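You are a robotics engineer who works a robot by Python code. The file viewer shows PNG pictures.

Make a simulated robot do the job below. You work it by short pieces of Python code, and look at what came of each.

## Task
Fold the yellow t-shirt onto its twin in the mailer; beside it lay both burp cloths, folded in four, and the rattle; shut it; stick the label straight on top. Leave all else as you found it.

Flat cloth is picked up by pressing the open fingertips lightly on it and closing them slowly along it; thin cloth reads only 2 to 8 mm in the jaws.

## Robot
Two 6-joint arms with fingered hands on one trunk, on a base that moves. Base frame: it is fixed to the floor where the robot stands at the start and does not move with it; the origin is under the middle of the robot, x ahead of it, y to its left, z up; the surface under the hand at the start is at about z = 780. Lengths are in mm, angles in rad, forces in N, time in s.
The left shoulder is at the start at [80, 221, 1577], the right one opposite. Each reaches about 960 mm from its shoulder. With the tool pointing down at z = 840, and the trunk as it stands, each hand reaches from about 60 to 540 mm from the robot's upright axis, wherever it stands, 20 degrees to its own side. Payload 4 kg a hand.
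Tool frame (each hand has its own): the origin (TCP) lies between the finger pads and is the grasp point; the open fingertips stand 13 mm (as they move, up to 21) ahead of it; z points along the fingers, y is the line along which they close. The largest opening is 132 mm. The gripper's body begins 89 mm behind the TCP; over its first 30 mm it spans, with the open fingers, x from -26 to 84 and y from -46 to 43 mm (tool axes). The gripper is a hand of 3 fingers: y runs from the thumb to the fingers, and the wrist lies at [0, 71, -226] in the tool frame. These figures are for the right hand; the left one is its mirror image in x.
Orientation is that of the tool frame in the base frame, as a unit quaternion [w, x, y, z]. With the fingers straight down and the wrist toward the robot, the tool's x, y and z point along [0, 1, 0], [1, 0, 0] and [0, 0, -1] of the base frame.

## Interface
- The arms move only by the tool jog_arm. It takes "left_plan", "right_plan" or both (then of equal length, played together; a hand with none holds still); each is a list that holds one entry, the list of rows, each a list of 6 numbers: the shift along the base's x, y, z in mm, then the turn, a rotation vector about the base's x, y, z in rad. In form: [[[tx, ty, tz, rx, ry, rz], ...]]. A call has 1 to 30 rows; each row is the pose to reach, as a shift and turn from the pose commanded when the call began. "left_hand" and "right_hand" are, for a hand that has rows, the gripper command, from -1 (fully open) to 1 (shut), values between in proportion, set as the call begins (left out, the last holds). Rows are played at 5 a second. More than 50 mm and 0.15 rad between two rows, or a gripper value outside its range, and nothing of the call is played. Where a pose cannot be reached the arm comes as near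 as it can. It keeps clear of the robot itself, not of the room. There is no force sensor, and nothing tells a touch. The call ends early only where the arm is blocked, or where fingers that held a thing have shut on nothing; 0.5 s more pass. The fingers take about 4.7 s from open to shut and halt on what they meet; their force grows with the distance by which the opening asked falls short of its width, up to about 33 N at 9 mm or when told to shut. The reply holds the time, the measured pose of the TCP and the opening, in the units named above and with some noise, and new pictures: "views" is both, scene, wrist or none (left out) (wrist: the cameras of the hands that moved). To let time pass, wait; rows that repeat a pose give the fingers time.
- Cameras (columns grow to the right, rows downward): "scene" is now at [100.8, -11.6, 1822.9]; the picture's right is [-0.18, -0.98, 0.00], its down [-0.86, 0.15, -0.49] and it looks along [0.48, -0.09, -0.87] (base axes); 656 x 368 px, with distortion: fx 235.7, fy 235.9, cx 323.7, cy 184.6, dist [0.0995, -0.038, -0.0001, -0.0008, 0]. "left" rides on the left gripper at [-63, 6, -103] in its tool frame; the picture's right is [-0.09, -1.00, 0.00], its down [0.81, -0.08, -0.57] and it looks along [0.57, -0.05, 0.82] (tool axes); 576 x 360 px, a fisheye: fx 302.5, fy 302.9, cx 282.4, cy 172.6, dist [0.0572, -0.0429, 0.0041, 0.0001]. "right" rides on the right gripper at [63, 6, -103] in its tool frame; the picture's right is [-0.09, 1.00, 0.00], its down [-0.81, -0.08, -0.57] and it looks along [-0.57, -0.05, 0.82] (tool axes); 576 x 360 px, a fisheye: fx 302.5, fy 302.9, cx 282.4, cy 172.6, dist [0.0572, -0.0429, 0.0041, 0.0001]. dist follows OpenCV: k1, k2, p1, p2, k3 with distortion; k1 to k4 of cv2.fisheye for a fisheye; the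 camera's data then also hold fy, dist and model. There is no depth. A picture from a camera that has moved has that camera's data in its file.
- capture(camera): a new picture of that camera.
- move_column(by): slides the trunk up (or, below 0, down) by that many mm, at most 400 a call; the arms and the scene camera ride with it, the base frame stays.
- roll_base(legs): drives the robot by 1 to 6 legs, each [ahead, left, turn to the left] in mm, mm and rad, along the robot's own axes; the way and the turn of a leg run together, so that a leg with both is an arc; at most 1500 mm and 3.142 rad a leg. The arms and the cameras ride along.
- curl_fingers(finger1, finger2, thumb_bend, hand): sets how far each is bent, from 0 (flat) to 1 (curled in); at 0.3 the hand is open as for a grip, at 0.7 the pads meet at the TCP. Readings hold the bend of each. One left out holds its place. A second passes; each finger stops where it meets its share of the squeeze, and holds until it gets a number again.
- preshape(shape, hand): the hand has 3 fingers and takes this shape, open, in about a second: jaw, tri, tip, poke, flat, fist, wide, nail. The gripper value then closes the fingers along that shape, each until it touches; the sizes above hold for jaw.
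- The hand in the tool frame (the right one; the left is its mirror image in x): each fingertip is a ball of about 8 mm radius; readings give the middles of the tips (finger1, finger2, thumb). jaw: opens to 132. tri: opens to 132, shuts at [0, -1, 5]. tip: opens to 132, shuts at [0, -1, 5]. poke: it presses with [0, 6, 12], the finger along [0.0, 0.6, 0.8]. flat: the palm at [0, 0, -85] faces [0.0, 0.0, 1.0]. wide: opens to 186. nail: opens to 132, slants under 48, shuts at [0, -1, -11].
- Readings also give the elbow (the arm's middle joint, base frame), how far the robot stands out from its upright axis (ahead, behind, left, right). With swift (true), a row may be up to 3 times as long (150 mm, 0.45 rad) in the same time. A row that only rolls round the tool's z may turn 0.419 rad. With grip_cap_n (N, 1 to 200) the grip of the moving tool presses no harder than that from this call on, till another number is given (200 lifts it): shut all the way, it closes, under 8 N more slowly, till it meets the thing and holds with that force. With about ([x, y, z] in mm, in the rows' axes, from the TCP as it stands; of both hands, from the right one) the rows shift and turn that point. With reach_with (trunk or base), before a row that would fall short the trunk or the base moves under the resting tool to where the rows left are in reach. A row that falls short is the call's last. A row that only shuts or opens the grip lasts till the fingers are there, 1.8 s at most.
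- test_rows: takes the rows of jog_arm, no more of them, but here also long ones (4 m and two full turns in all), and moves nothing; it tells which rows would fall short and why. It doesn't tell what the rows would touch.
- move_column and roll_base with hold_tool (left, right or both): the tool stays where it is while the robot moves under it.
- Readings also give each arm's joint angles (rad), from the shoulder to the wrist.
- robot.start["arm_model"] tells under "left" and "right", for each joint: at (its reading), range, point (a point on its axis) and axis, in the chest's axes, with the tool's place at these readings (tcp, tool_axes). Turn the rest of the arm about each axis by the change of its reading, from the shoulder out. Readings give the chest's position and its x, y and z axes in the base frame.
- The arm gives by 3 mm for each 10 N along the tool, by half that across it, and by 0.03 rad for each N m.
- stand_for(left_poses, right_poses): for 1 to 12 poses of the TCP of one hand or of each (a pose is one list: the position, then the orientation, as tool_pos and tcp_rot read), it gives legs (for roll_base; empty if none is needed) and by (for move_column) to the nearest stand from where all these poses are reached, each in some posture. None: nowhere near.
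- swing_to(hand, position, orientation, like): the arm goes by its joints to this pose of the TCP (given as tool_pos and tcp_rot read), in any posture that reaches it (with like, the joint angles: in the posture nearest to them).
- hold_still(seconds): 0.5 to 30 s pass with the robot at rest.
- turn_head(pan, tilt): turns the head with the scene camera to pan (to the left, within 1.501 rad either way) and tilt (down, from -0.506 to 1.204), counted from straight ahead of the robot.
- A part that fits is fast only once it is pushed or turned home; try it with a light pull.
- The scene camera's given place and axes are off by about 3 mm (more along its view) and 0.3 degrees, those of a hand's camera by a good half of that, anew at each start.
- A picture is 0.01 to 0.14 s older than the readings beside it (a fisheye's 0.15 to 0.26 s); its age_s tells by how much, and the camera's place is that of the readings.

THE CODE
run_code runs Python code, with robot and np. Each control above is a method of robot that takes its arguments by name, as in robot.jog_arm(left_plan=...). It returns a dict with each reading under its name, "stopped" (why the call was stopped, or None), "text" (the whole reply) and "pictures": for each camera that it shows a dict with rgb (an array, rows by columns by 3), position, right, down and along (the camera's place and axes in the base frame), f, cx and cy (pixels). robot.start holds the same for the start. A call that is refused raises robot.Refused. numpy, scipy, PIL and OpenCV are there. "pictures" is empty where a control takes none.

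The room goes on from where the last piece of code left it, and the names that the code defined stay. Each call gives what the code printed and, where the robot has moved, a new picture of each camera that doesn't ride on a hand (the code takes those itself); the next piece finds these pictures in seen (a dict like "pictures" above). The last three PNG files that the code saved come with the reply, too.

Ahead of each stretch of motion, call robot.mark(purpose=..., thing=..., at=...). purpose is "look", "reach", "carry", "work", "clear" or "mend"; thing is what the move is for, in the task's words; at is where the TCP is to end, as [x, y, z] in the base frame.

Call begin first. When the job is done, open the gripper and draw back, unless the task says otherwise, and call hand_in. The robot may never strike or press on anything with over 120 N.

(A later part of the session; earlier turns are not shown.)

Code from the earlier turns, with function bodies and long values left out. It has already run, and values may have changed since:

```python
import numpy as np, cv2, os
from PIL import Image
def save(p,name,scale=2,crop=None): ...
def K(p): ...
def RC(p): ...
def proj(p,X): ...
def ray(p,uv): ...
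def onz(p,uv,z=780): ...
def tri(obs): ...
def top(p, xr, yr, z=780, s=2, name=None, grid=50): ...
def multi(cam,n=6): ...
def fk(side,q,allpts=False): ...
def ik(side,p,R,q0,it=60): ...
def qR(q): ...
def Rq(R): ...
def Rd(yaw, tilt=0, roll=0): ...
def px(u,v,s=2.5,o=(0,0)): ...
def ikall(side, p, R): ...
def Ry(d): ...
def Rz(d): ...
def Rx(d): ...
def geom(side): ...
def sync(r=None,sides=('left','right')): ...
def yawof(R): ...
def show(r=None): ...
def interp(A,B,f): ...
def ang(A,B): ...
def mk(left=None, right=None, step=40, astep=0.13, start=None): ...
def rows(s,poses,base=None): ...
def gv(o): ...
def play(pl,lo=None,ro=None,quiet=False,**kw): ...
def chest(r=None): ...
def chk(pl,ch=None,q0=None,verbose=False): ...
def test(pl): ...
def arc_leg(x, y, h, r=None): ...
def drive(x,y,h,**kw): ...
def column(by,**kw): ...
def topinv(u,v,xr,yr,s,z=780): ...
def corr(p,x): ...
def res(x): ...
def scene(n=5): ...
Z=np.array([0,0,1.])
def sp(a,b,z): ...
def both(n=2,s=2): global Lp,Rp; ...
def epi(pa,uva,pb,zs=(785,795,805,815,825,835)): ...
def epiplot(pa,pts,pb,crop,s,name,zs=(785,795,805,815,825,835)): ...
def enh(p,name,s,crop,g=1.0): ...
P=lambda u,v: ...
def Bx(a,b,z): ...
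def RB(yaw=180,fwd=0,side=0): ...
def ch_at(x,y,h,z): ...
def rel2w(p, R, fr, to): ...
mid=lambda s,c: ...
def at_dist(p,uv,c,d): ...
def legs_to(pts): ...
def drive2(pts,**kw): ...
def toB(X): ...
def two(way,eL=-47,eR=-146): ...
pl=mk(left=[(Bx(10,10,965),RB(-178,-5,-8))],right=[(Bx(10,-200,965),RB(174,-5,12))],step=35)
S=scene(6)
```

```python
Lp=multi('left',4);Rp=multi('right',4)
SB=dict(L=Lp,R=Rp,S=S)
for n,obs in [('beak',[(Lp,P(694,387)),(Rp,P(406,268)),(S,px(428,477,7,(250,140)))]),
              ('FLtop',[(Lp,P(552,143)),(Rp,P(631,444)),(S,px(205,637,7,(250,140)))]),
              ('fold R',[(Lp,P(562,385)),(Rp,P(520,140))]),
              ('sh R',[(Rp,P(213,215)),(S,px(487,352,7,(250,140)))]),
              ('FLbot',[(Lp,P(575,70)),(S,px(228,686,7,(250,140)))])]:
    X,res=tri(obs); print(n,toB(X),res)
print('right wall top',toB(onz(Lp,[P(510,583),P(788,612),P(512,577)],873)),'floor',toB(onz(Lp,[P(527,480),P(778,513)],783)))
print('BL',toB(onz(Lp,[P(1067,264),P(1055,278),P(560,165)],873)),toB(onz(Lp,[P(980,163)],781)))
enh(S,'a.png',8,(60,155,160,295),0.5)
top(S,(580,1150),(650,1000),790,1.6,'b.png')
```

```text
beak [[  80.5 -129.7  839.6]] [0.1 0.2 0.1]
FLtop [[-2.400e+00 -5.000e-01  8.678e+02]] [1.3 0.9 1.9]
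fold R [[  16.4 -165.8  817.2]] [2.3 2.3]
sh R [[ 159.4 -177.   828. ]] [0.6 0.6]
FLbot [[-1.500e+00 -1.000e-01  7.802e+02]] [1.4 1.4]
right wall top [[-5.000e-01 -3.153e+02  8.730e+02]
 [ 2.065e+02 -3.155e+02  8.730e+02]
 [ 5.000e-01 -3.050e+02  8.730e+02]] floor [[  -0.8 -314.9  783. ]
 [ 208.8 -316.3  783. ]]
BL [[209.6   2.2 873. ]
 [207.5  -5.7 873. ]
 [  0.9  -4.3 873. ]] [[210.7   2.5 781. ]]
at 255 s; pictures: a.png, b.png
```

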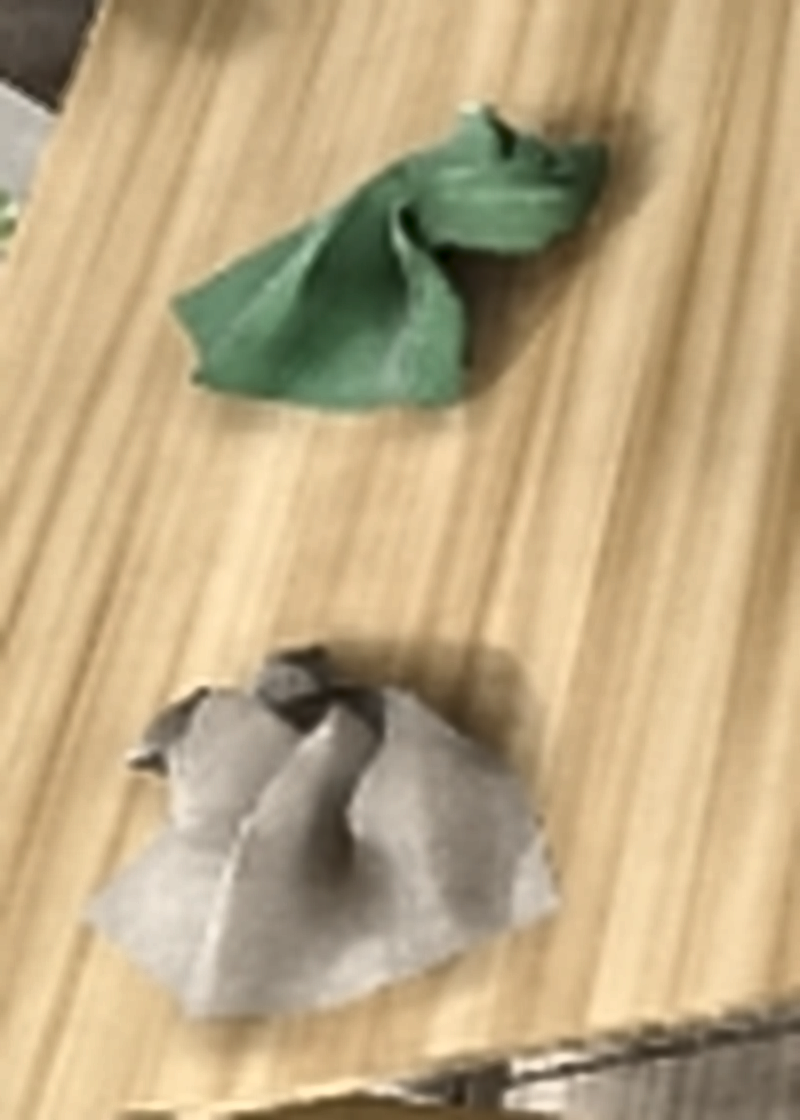

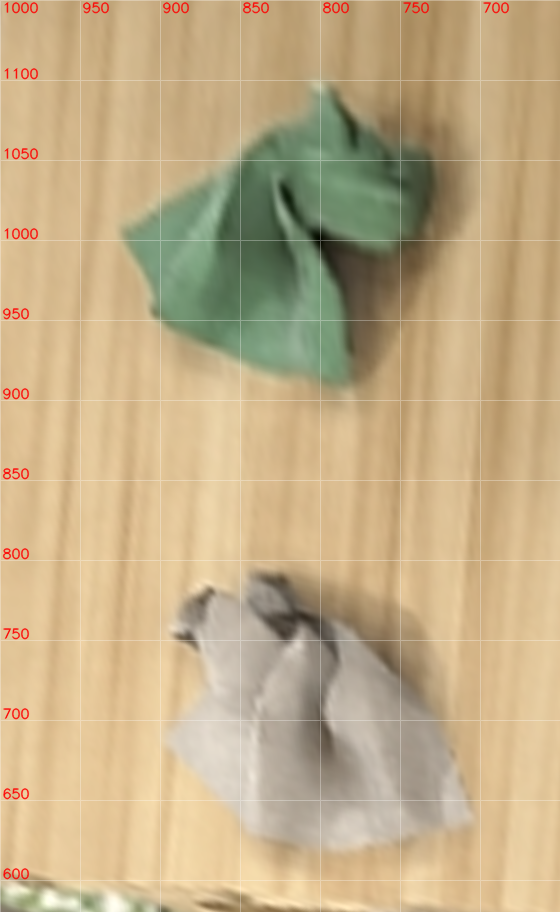

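```python
robot.mark(purpose="reach",thing="grey burp cloth",at=[650,728,860])
drive(200,650,-0.06)
RLc=Rx(-3)@Rd(-166); RRc=Rx(3)@Rd(180)
pl=mk(left=[((672,895,885),RLc)],right=[((640,690,885),RRc)],step=45)
chk(pl); test(pl)
S=scene(6); top(S,(560,1150),(600,1000),790,1.8,'b.png')
```

```text
leg [-4.2884e+01  5.3965e+02  1.2000e-02]
t 258.4 stopped None base [189.4, 644.3, -0.05] chest z 1468.8
  left [605.7, 725.2, 964.7] err [0. 0. 0.] yaw 178 z [-0.09 -0.13 -0.99] open 29.9 bend [0.61, 0.61, 0.61] tips [[-11.9, 24.3, 4.8], [11.9, 22.9, 4.5], [0.2, -24.4, 4.2]] q [-0.32 -0.2   2.18 -0.09 -1.36 -2.76]
  right [595.3, 515.4, 964.7] err [0. 0. 0.] yaw 172 z [-0.08  0.21 -0.97] open 29.3 bend [0.61, 0.61, 0.62] tips [[11.8, 23.0, 4.4], [-12.3, 23.1, 5.1], [0.3, -23.9, 3.3]] q [-0.25 -0.22  2.19 -0.04 -1.35 -2.73]
left n 5 bad rows [] qmin [-0.22 -0.21  1.89 -0.08 -1.3  -2.96] qmax [ 0.14 -0.15  2.13 -0.07 -1.05 -2.81]
right n 5 bad rows [] qmin [-0.74 -0.18  1.66 -0.43 -1.3  -2.64] qmax [-0.38  0.06  2.1  -0.13 -1.16 -2.37]
every row is in reach
left fingertips at the last pose, as now bent (base frame): [[646.0, 899.0, 880.0], [652.0, 876.0, 881.0], [695.0, 899.0, 881.0]]
right fingertips at the last pose, as now bent (base frame): [[617.0, 677.0, 880.0], [617.0, 701.0, 881.0], [664.0, 689.0, 881.0]]
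at 258 s; pictures: scene, b.png
```

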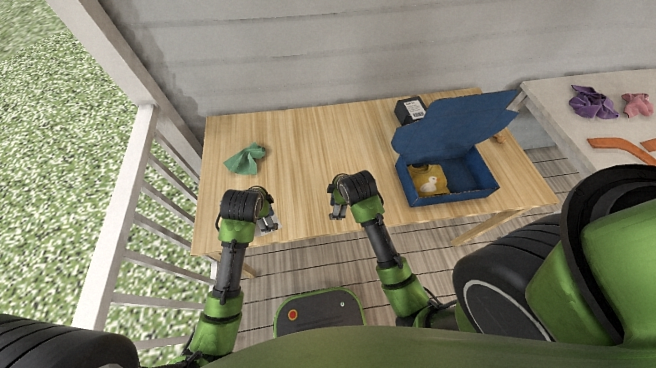

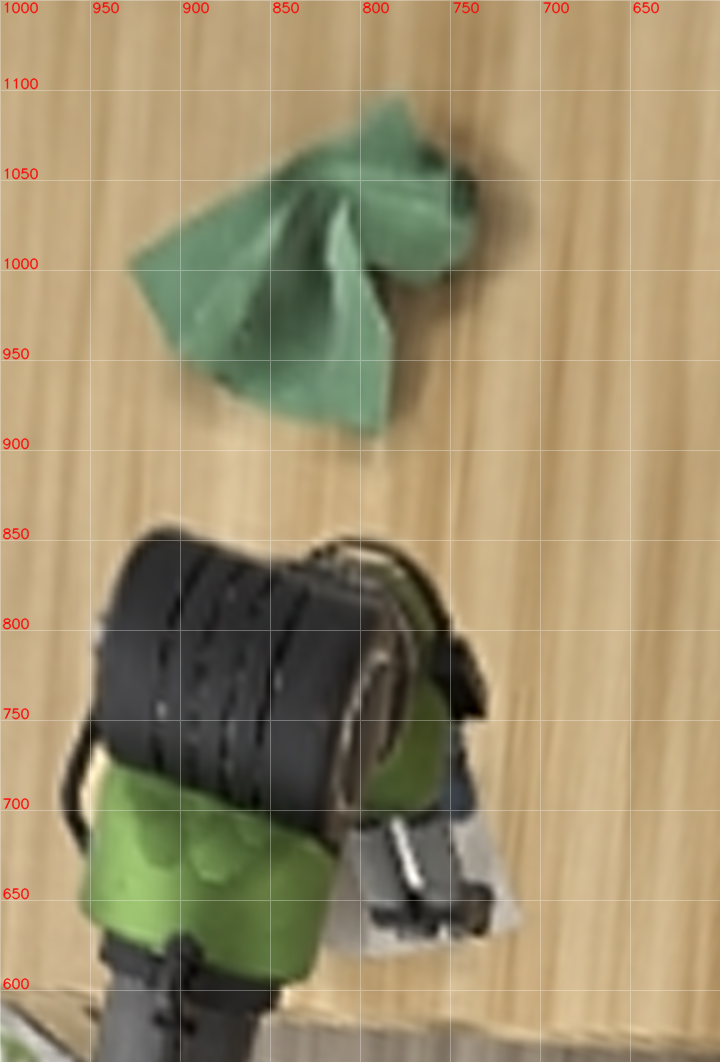

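```python
SG=S
RLc=Rx(-3)@Rd(-162)
pl=mk(left=[((668,895,880),RLc)],right=[((640,690,880),RRc)],step=45)
play(pl,lo=40,ro=40)
both(4)
S=scene(6)
a=top(Lp,(580,830),(670,940),790,2); b=top(Rp,(580,830),(670,940),790,2); c=top(S,(580,830),(670,940),790,2)
Image.fromarray(np.hstack([a,b,c])).save('b.png')
```

```text
t 260.9 stopped None base [189.3, 644.3, -0.05] chest z 1468.8
  left [668.3, 893.2, 879.5] err [ 0.3 -1.8 -0.5] yaw -162 z [-0.   -0.05 -1.  ] open 39.4 bend [0.58, 0.58, 0.58] tips [[-11.6, 28.1, 5.4], [12.2, 28.0, 5.0], [0.2, -28.8, 4.0]] q [ 0.12 -0.17  1.89 -0.13 -1.05 -2.86]
  right [640.6, 688.4, 879.7] err [ 0.6 -1.6 -0.3] yaw 180 z [ 0.    0.05 -1.  ] open 38.7 bend [0.58, 0.58, 0.59] tips [[11.9, 28.1, 4.9], [-12.1, 28.2, 5.1], [0.0, -29.8, 4.1]] q [-0.75  0.05  1.66 -0.44 -1.15 -2.35]
at 261 s; pictures: scene, left.png, right.png, b.png
```

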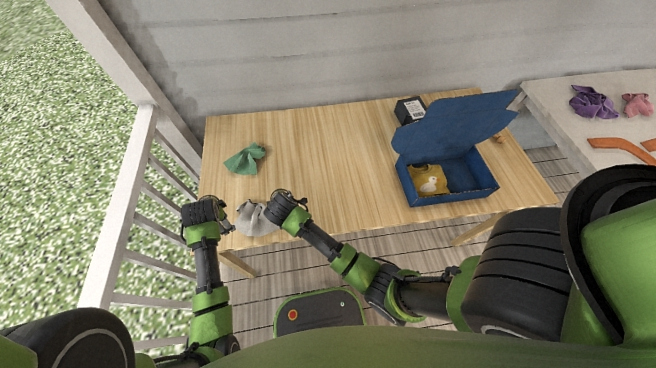

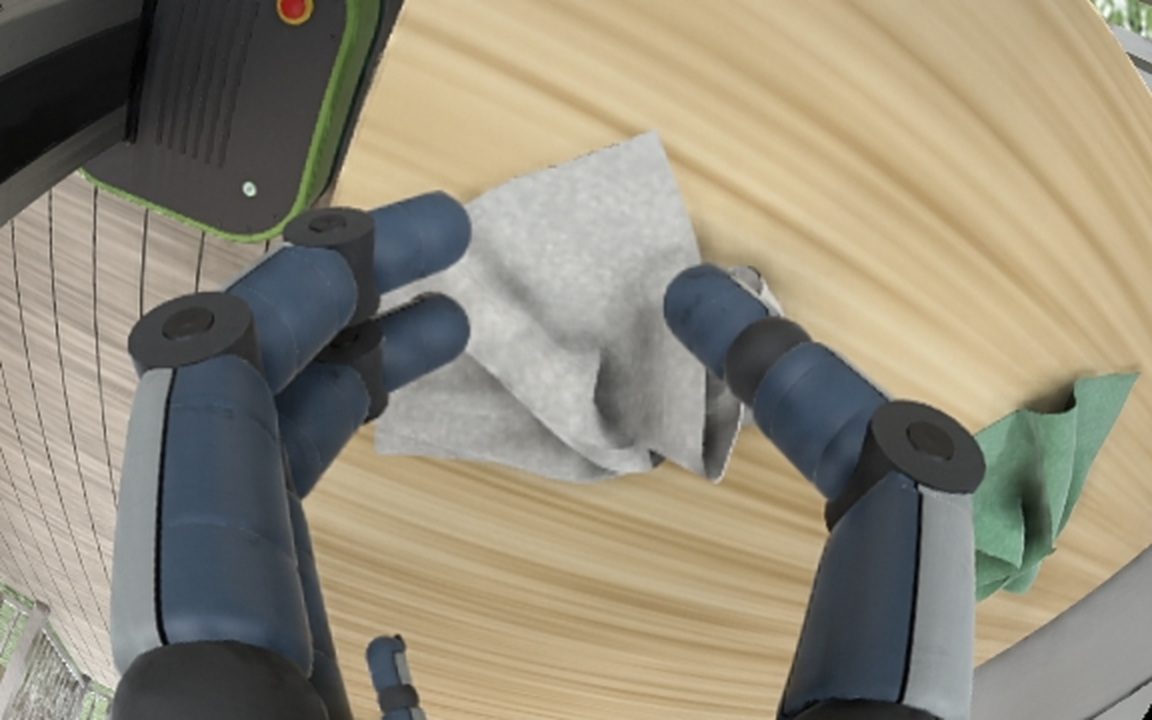

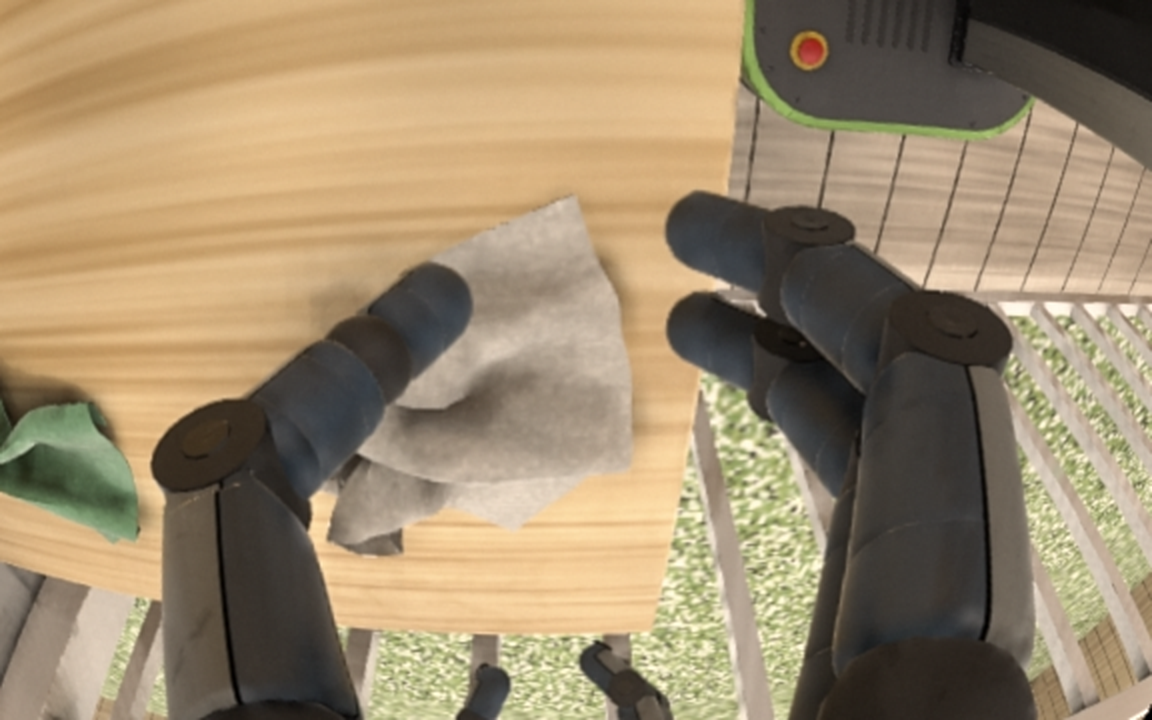

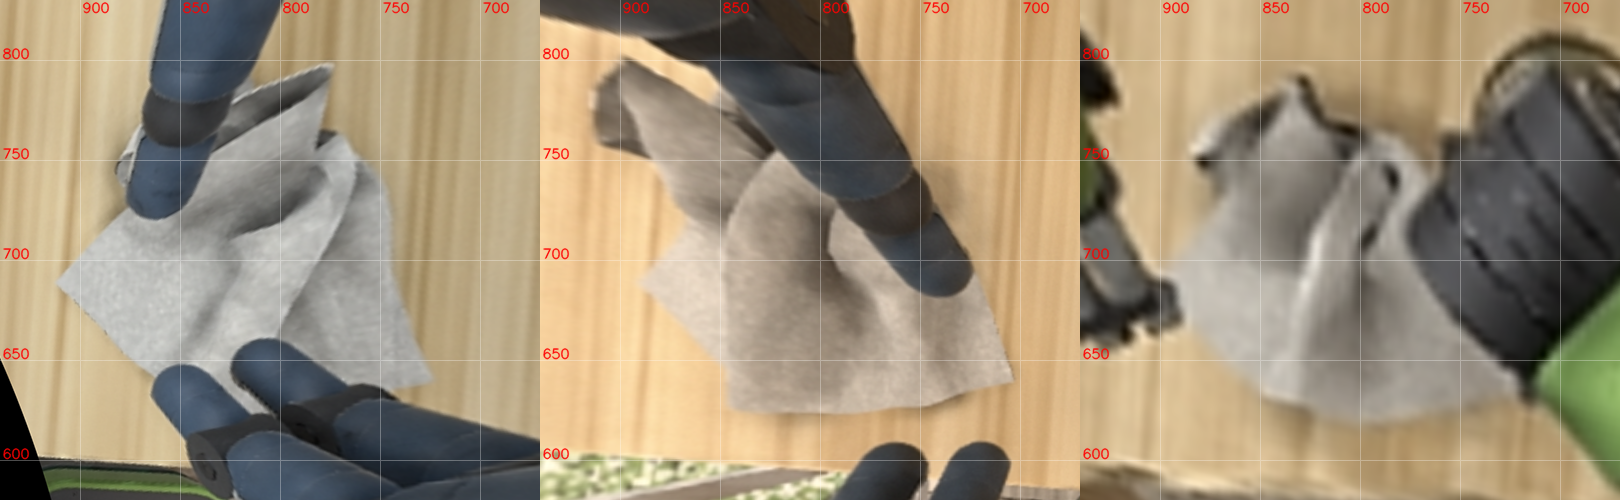

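```python
print('Lc',tri([(Lp,P(655,131)),(Rp,P(518,528))]),onz(Lp,[P(655,131),P(560,165),P(470,205),P(700,260)],782))
print('Rc',tri([(Lp,P(377,453)),(Rp,P(575,196))]),onz(Rp,[P(575,196),P(617,295),P(632,380),P(630,468),P(440,250)],782))
print('peak',tri([(Lp,P(720,481)),(Rp,P(330,540))]))
print('ridge end',tri([(S,proj(S,[[632,840,790]])[0]),(Rp,P(630,468))]))
```

```text
Lc (array([691.1, 908.8, 776. ]), array([1.3, 1.3])) [[691.  910.2 782. ]
 [667.2 886.  782. ]
 [643.7 859.5 782. ]
 [729.2 873.4 782. ]]
Rc (array([640. , 709.2, 777.9]), array([0.2, 0.2])) [[639.6 707.3 782. ]
 [627.1 750.3 782. ]
 [622.5 794.9 782. ]
 [624.7 853.6 782. ]
 [691.4 723.6 782. ]]
peak (array([757. , 824.3, 839.7]), array([0.8, 0.8]))
ridge end (array([627.3, 837.4, 797. ]), array([2.1, 2.1]))
at 261 s; pictures: none, as the robot has not moved
```

```python
RLc=Rx(-1)@Rd(-165); RRc=Rx(1)@Rd(186)
gL=np.array([678,881,792.5]); gR=np.array([642,730,792.5])
pl=mk(left=[(gL+[0,3,28],RLc),(gL,RLc)],right=[(gR+[0,-4,28],RRc),(gR,RRc)],step=[35,12])
chk(pl); test(pl)
play(pl,lo=38,ro=38)
both()
robot.mark(purpose="work",thing="grey burp cloth",at=[900,620,1060])
play({'left':[(gL,RLc)]*8,'right':[(gR,RRc)]*8},lo=0,ro=0)
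pl=mk(left=[(gL+Z*20,RLc),(gL+[8,3,70],RLc)],right=[(gR+Z*20,RRc),(gR+[25,-12,70],RRc)],step=[10,25])
play(pl)
both()
```

```text
left n 5 bad rows [] qmin [ 0.07 -0.15  1.59 -0.2  -0.96 -2.85] qmax [ 0.1  -0.12  1.79 -0.15 -0.79 -2.8 ]
right n 5 bad rows [] qmin [-0.81  0.09  1.26 -0.51 -1.06 -2.34] qmax [-0.78  0.17  1.52 -0.45 -0.9  -2.26]
every row is in reach
left fingertips at the last pose, as now bent (base frame): [[648.0, 884.0, 788.0], [654.0, 861.0, 788.0], [706.0, 887.0, 788.0]]
right fingertips at the last pose, as now bent (base frame): [[616.0, 714.0, 788.0], [613.0, 738.0, 788.0], [671.0, 732.0, 789.0]]
t 262.4 stopped None base [189.3, 644.3, -0.05] chest z 1469.1
  left [679.3, 879.5, 794.9] err [ 1.3 -1.5  2.4] yaw -165 z [ 0.   -0.02 -1.  ] open 37.6 bend [0.58, 0.58, 0.59] tips [[-12.1, 26.8, 4.5], [12.2, 27.0, 5.3], [0.2, -26.6, 4.5]] q [ 0.07 -0.13  1.6  -0.2  -0.8  -2.8 ]
  right [643.4, 729.3, 794.7] err [ 1.4 -0.7  2.2] yaw -174 z [ 0.    0.02 -1.  ] open 38.3 bend [0.58, 0.58, 0.59] tips [[11.8, 26.9, 4.8], [-11.9, 27.6, 5.2], [-0.2, -28.5, 4.3]] q [-0.82  0.16  1.28 -0.52 -0.91 -2.26]
t 266.6 stopped None base [189.3, 644.2, -0.05] chest z 1468.9
  left [679.7, 879.1, 794.7] err [ 1.7 -1.9  2.2] yaw -165 z [ 0.   -0.02 -1.  ] open 0.0 bend [0.73, 0.72, 0.71] tips [[-11.6, 0.8, 4.5], [11.8, 3.8, 4.6], [-0.4, -6.1, 2.6]] q [ 0.07 -0.13  1.6  -0.19 -0.8  -2.81]
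  right [643.3, 729.1, 794.2] err [ 1.3 -0.9  1.7] yaw -174 z [ 0.    0.02 -1.  ] open 0.0 bend [0.73, 0.72, 0.72] tips [[11.7, 1.1, 4.1], [-12.4, 4.3, 4.9], [-0.2, -5.6, 3.3]] q [-0.82  0.16  1.28 -0.52 -0.9  -2.26]
t 268.2 stopped None base [189.3, 644.2, -0.05] chest z 1468.8
  left [686.6, 882.5, 862.4] err [ 0.6 -1.5 -0.1] yaw -165 z [-0.   -0.01 -1.  ] open 0.0 bend [0.73, 0.72, 0.71] tips [[-12.4, -0.5, 5.4], [12.3, 2.8, 5.3], [-0.4, -6.1, 2.6]] q [ 0.07 -0.13  1.8  -0.17 -0.99 -2.86]
  right [668.2, 716.4, 862.2] err [ 1.2 -1.6 -0.3] yaw -174 z [ 0.    0.02 -1.  ] open 0.0 bend [0.73, 0.72, 0.72] tips [[11.7, 1.1, 4.1], [-12.4, 4.3, 4.9], [-0.2, -5.6, 3.3]] q [-0.76  0.16  1.48 -0.42 -1.06 -2.43]
at 268 s; pictures: scene, left.png, right.png
```

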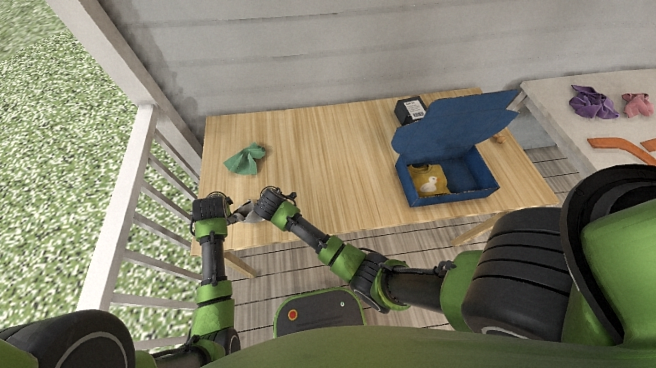

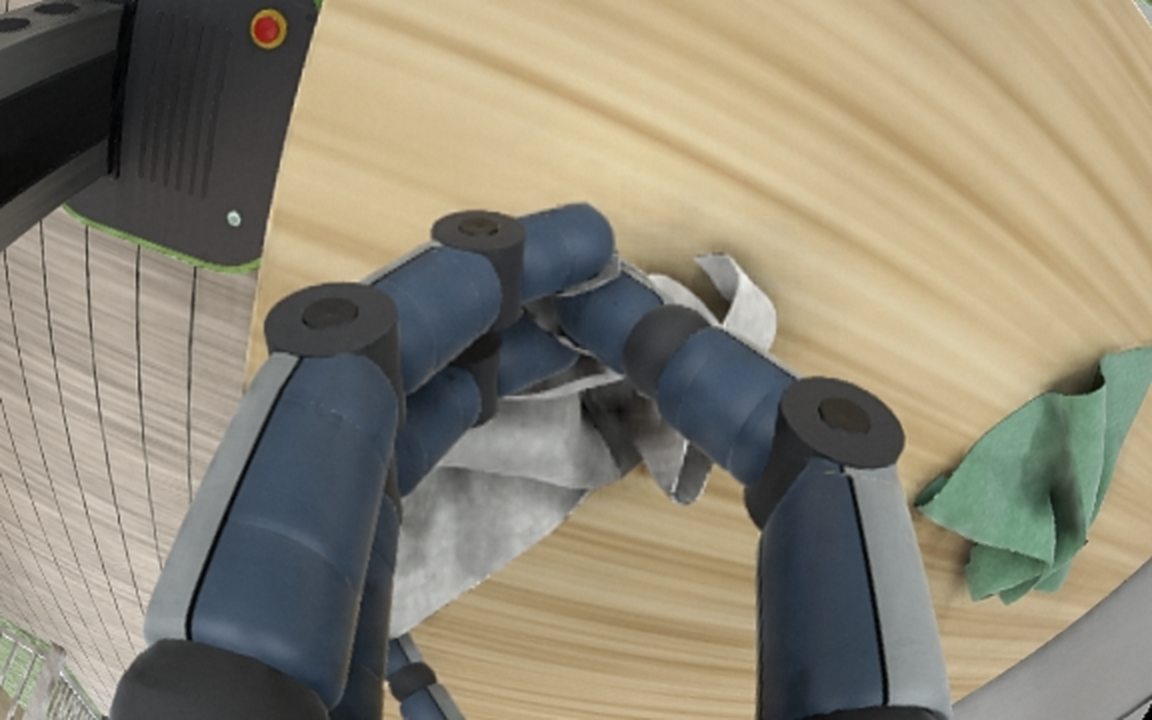

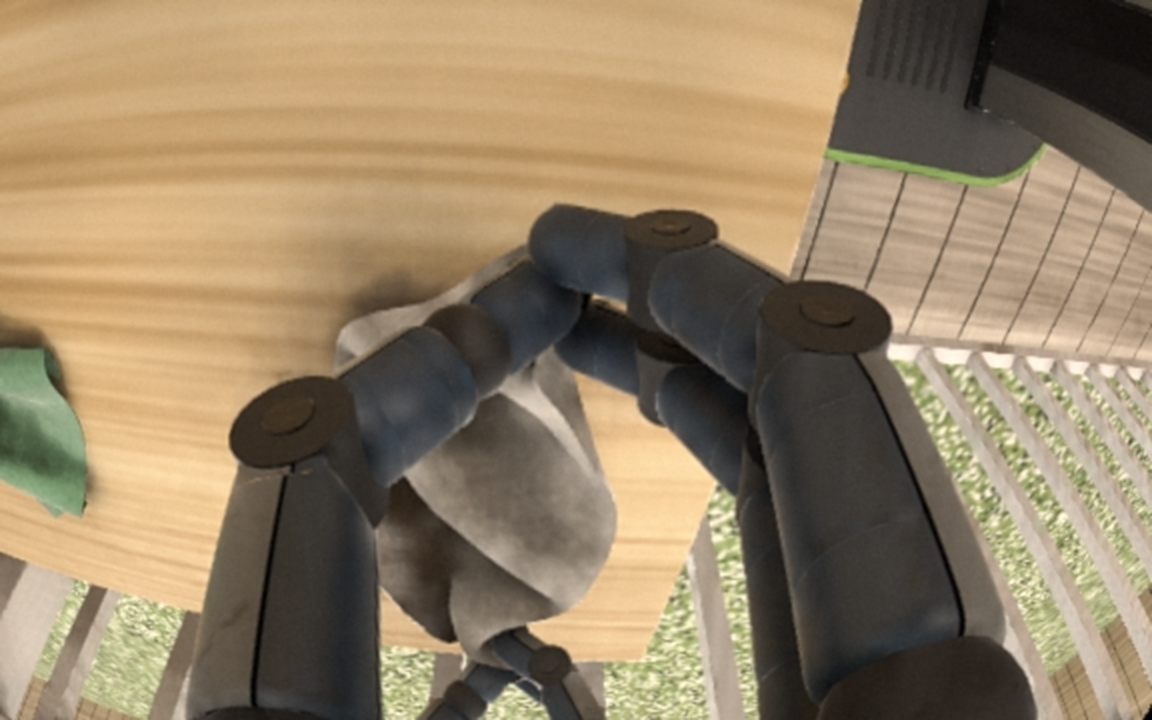

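```python
RLh=Rx(-3)@Ry(-15)@Rd(-172); RRh=Rx(3)@Ry(-15)@Rd(168)
pl=mk(left=[((715,850,985),Rx(-2)@Ry(-8)@Rd(-166)),((780,750,1065),Rx(-3)@Ry(-15)@Rd(-168)),((870,635,1075),RLh)],
      right=[((700,672,985),Rx(2)@Ry(-8)@Rd(180)),((766,566,1065),Rx(3)@Ry(-15)@Rd(174)),((858,448,1075),RRh)],step=35)
chk(pl); test(pl)
play(pl)
both()
S=scene(4); enh(S,'a.png',6,(250,90,420,230),0.5)
```

```text
left n 14 bad rows [] qmin [-0.41 -0.12  1.62 -0.45 -1.29 -2.85] qmax [ 0.05  0.44  2.08 -0.17 -1.04 -2.54]
right n 14 bad rows [] qmin [-0.74  0.13  1.57 -0.45 -1.26 -2.83] qmax [-0.12  0.34  1.99 -0.17 -1.11 -2.45]
every row is in reach
left fingertips at the last pose, as now bent (base frame): [[870.0, 645.0, 1069.0], [870.0, 621.0, 1071.0], [876.0, 634.0, 1074.0]]
right fingertips at the last pose, as now bent (base frame): [[856.0, 435.0, 1070.0], [858.0, 459.0, 1071.0], [865.0, 445.0, 1074.0]]
t 271.8 stopped None base [189.3, 644.2, -0.05] chest z 1468.8
  left [869.6, 632.4, 1075.3] err [-0.4 -2.6  0.3] yaw -171 z [ 0.26 -0.05 -0.97] open 0.0 bend [0.73, 0.72, 0.71] tips [[-12.2, -1.2, 5.5], [12.3, 2.8, 5.3], [-0.3, -5.3, 3.2]] q [-0.41  0.44  1.64 -0.45 -1.23 -2.54]
  right [858.8, 446.0, 1075.8] err [ 0.8 -2.   0.8] yaw 167 z [ 0.26  0.06 -0.96] open 0.0 bend [0.73, 0.72, 0.72] tips [[11.7, 1.1, 4.1], [-12.4, 3.1, 5.1], [-0.2, -5.6, 3.3]] q [-0.11  0.34  1.8  -0.16 -1.2  -2.84]
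at 273 s; pictures: scene, left.png, right.png, a.png
```

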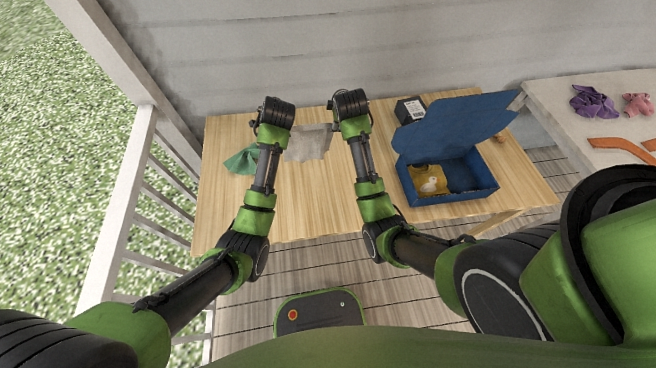

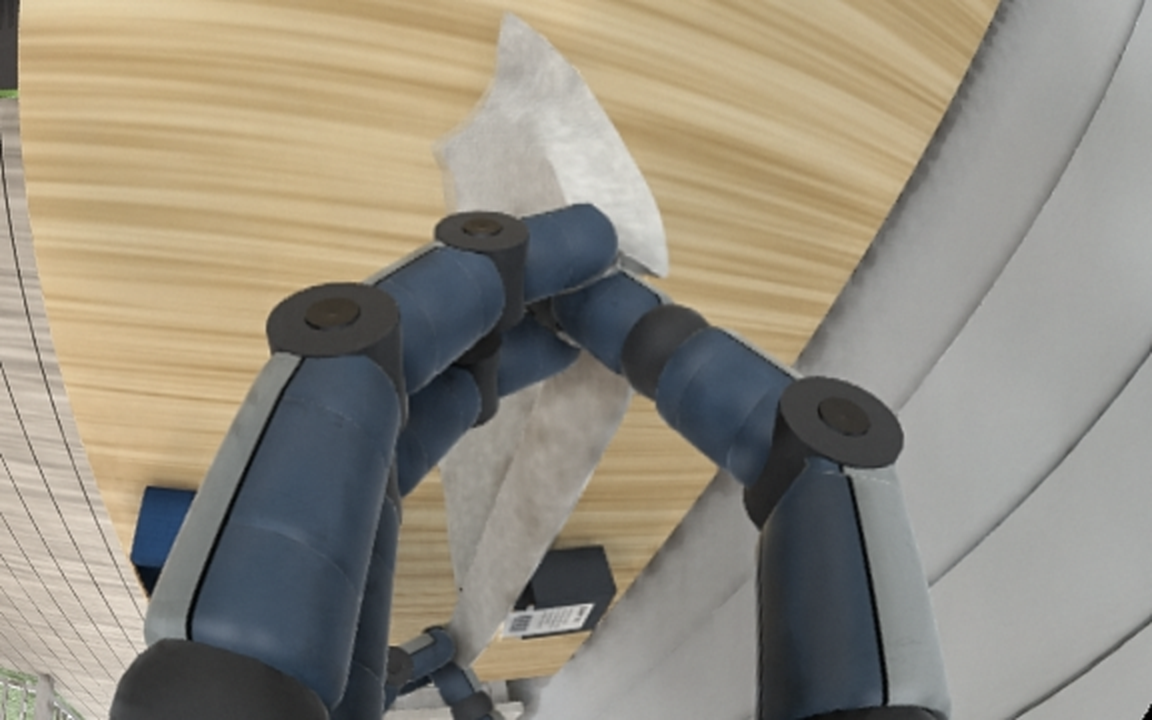

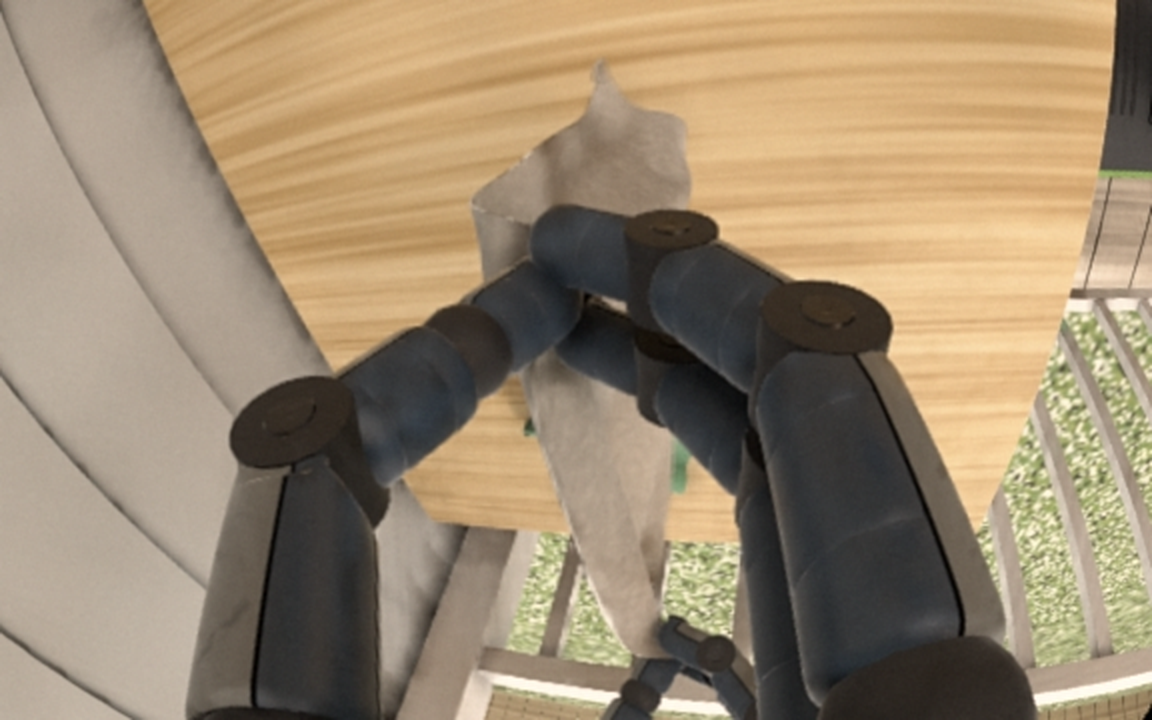

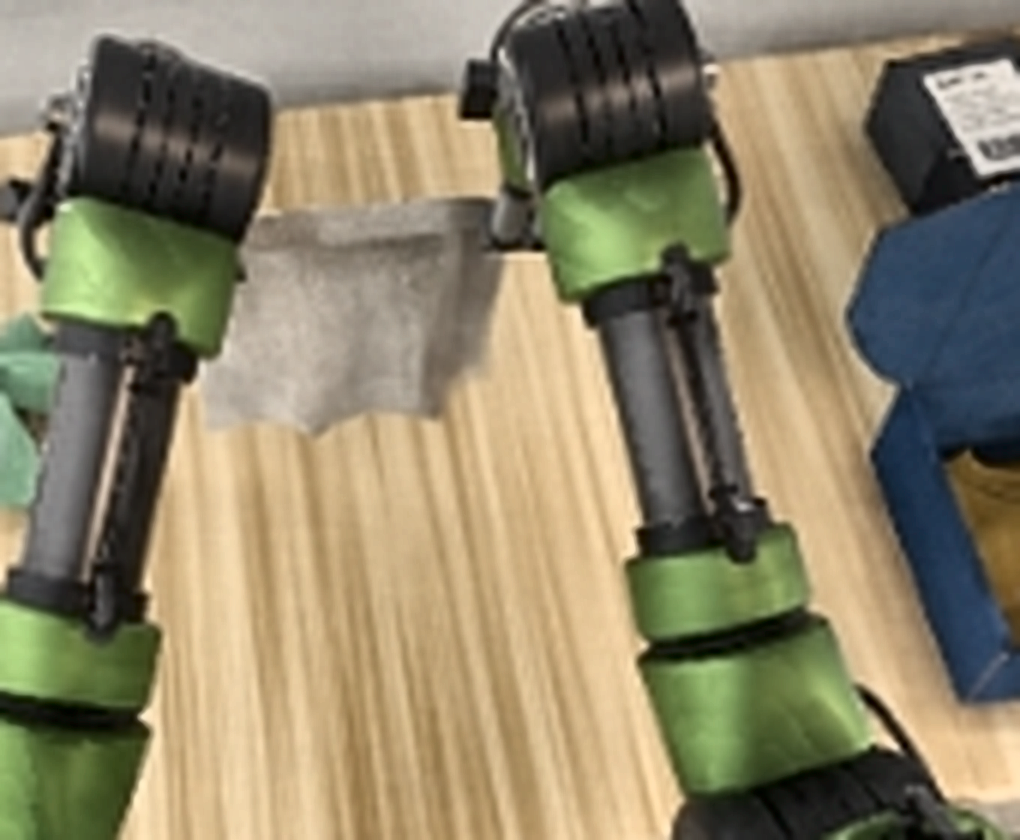

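```python
Q=lambda u,v:px(u,v,6,(250,90))
print('LB',tri([(Lp,P(510,12)),(S,Q(207,430))]))
print('mid',tri([(Lp,P(433,152)),(S,Q(315,436))]),tri([(Rp,P(686,120)),(S,Q(315,436))]))
print('R1',tri([(Rp,P(602,60)),(S,Q(440,417))]))
print('RB',tri([(Rp,P(473,203)),(S,Q(492,350))]))
```

```text
LB (array([887.8, 655.1, 875.7]), array([3.8, 3.8]))
mid (array([863.9, 581.1, 877.9]), array([3.3, 3.3])) (array([894.1, 545.6, 792.7]), array([38.6, 38.6]))
R1 (array([918.9, 469.1, 786.9]), array([7.3, 7.3]))
RB (array([901.7, 456.8, 951.7]), array([36.4, 36.4]))
at 273 s; pictures: none, as the robot has not moved
```

```python
def pair(way,yc,w,fl=(-3,-172),fr=(3,168),h=-4.):
    # way: (x,z,fwd); the pair moves along heading h through (way[0].x,yc)
    d=np.array([np.cos(np.radians(h)),np.sin(np.radians(h)),0]); n=np.array([-d[1],d[0],0]); x0=way[0][0]
    L=[];R_=[]
    for x,z,f in way:
        c=np.array([x0,yc,0.])+d*(x-x0)+Z*z
        L.append((c+n*w/2,Rx(fl[0])@Ry(-f)@Rd(fl[1]))); R_.append((c-n*w/2,Rx(fr[0])@Ry(-f)@Rd(fr[1])))
    return dict(left=L,right=R_)
pl=mk(**pair([(905,990,15),(850,930,15),(770,862,12),(705,820,6),(675,805,0)],535,199,fr=(3,166)),step=[30,30,30,25,15])
chk(pl); test(pl)
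play(pl)
both()
S=scene(4); top(S,(600,950),(370,720),783,2.5,'b.png')
```

```text
left n 18 bad rows [] qmin [-0.51  0.04  1.29 -0.61 -1.15 -2.52] qmax [-0.37  0.49  1.55 -0.46 -0.87 -2.2 ]
right n 18 bad rows [] qmin [-0.16 -0.1   1.47 -0.28 -1.12 -2.81] qmax [-0.09  0.38  1.71 -0.18 -0.75 -2.63]
every row is in reach
left fingertips at the last pose, as now bent (base frame): [[682.0, 660.0, 799.0], [681.0, 636.0, 801.0], [687.0, 649.0, 802.0]]
right fingertips at the last pose, as now bent (base frame): [[665.0, 439.0, 801.0], [669.0, 463.0, 801.0], [675.0, 449.0, 802.0]]
t 278.9 stopped None base [189.3, 644.3, -0.05] chest z 1468.8
  left [684.0, 645.3, 805.9] err [ 1.5 -5.   0.9] yaw -172 z [ 0.   -0.06 -1.  ] open 0.0 bend [0.74, 0.72, 0.71] tips [[-12.7, -1.1, 3.7], [12.3, 2.8, 5.3], [-0.3, -5.3, 3.2]] q [-0.52  0.04  1.46 -0.48 -0.96 -2.25]
  right [670.2, 451.0, 804.9] err [ 1.6 -0.8 -0.1] yaw 166 z [ 0.    0.05 -1.  ] open 0.0 bend [0.73, 0.72, 0.72] tips [[11.7, 1.1, 4.1], [-12.4, 3.1, 5.1], [-0.2, -5.6, 3.3]] q [-0.16 -0.1   1.61 -0.25 -0.85 -2.66]
at 279 s; pictures: scene, left.png, right.png, b.png
```

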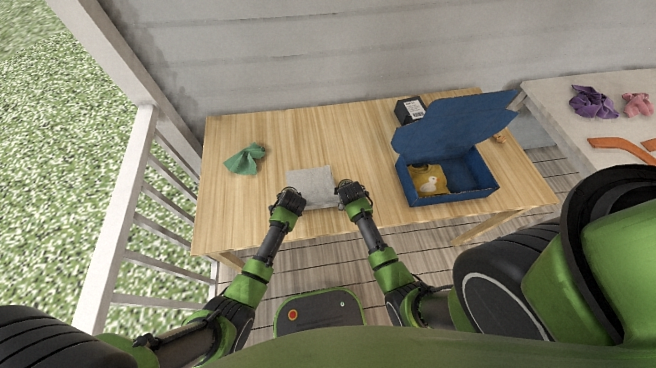

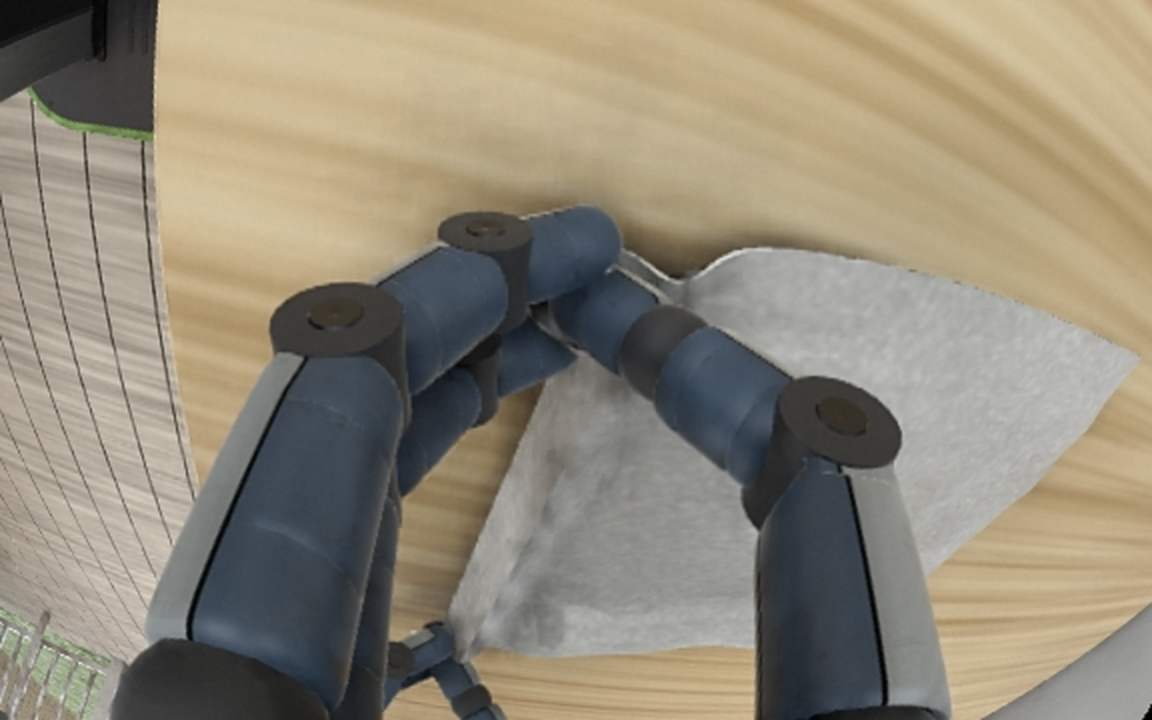

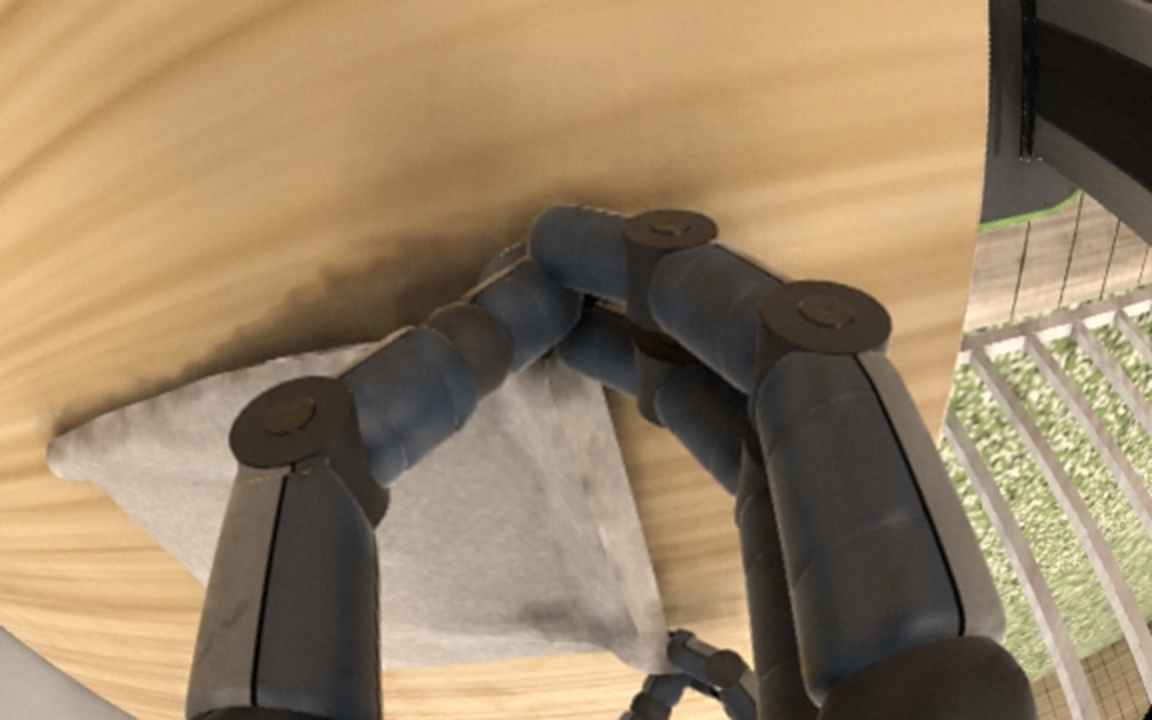

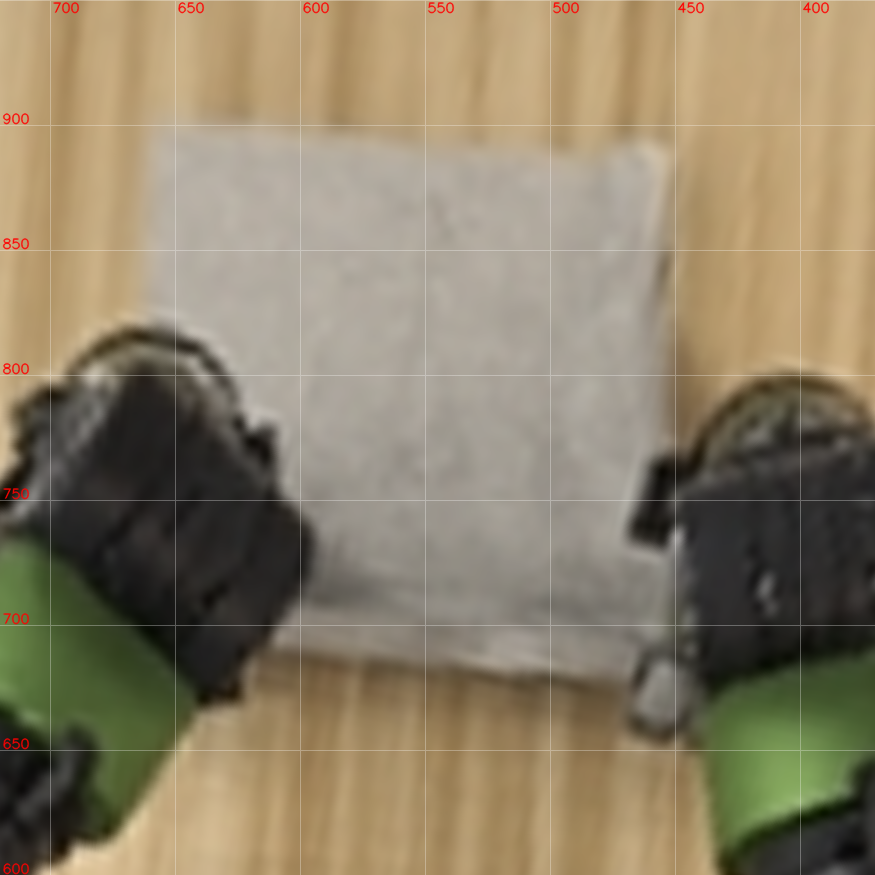

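```python
robot.mark(purpose="clear",thing="grey burp cloth",at=[660,648,830])
pl=mk(**pair([(672,803,0),(660,803,0),(655,830,0)],551,194,fr=(3,166)),step=[1.2,4,14])
play(pl,lo=34,ro=34)
robot.mark(purpose="reach",thing="grey burp cloth",at=[790,640,860])
pl=mk(left=[((730,665,868),Rx(-3)@Rd(-178)),((790,670,872),Rx(-3)@Rd(-182))],right=[((720,425,868),Rx(3)@Rd(164)),((790,410,872),Rx(3)@Rd(164))],step=40)
chk(pl); play(pl,lo=46,ro=46)
both(3)
S=scene(5); top(S,(600,950),(370,720),783,2.5,'b.png')
```

```text
t 282.7 stopped None base [189.3, 644.3, -0.05] chest z 1468.8
  left [661.8, 646.9, 830.4] err [-0.  -2.   0.4] yaw -172 z [-0.   -0.05 -1.  ] open 35.0 bend [0.59, 0.6, 0.59] tips [[-12.2, 26.2, 4.6], [12.1, 24.9, 5.5], [0.1, -26.7, 4.6]] q [-0.55 -0.02  1.6  -0.48 -1.05 -2.26]
  right [649.0, 453.4, 830.8] err [ 0.7 -2.   0.8] yaw 166 z [ 0.    0.05 -1.  ] open 33.9 bend [0.6, 0.6, 0.6] tips [[12.3, 25.6, 4.5], [-12.0, 24.9, 5.1], [-0.1, -25.8, 3.5]] q [-0.18 -0.16  1.74 -0.24 -0.93 -2.67]
left n 5 bad rows [] qmin [-0.49  0.02  1.38 -0.42 -1.04 -2.71] qmax [-0.33  0.25  1.58 -0.22 -0.96 -2.37]
right n 5 bad rows [] qmin [-0.14 -0.1   1.43 -0.22 -1.02 -2.8 ] qmax [-0.05  0.22  1.71 -0.17 -0.96 -2.7 ]
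t 284.2 stopped None base [189.4, 644.2, -0.05] chest z 1468.8
  left [790.1, 668.4, 872.3] err [ 0.1 -1.6  0.3] yaw 178 z [-0.   -0.05 -1.  ] open 46.2 bend [0.56, 0.56, 0.56] tips [[-11.6, 31.4, 5.9], [11.0, 31.4, 6.1], [-0.2, -31.3, 4.7]] q [-0.34  0.23  1.41 -0.23 -0.97 -2.7 ]
  right [790.3, 408.8, 872.6] err [ 0.3 -1.2  0.6] yaw 164 z [-0.    0.06 -1.  ] open 45.1 bend [0.56, 0.56, 0.56] tips [[12.1, 31.0, 4.9], [-11.4, 31.1, 4.9], [0.3, -31.7, 4.3]] q [-0.04  0.2   1.46 -0.16 -0.98 -2.81]
at 284 s; pictures: scene, left.png, right.png, b.png
```

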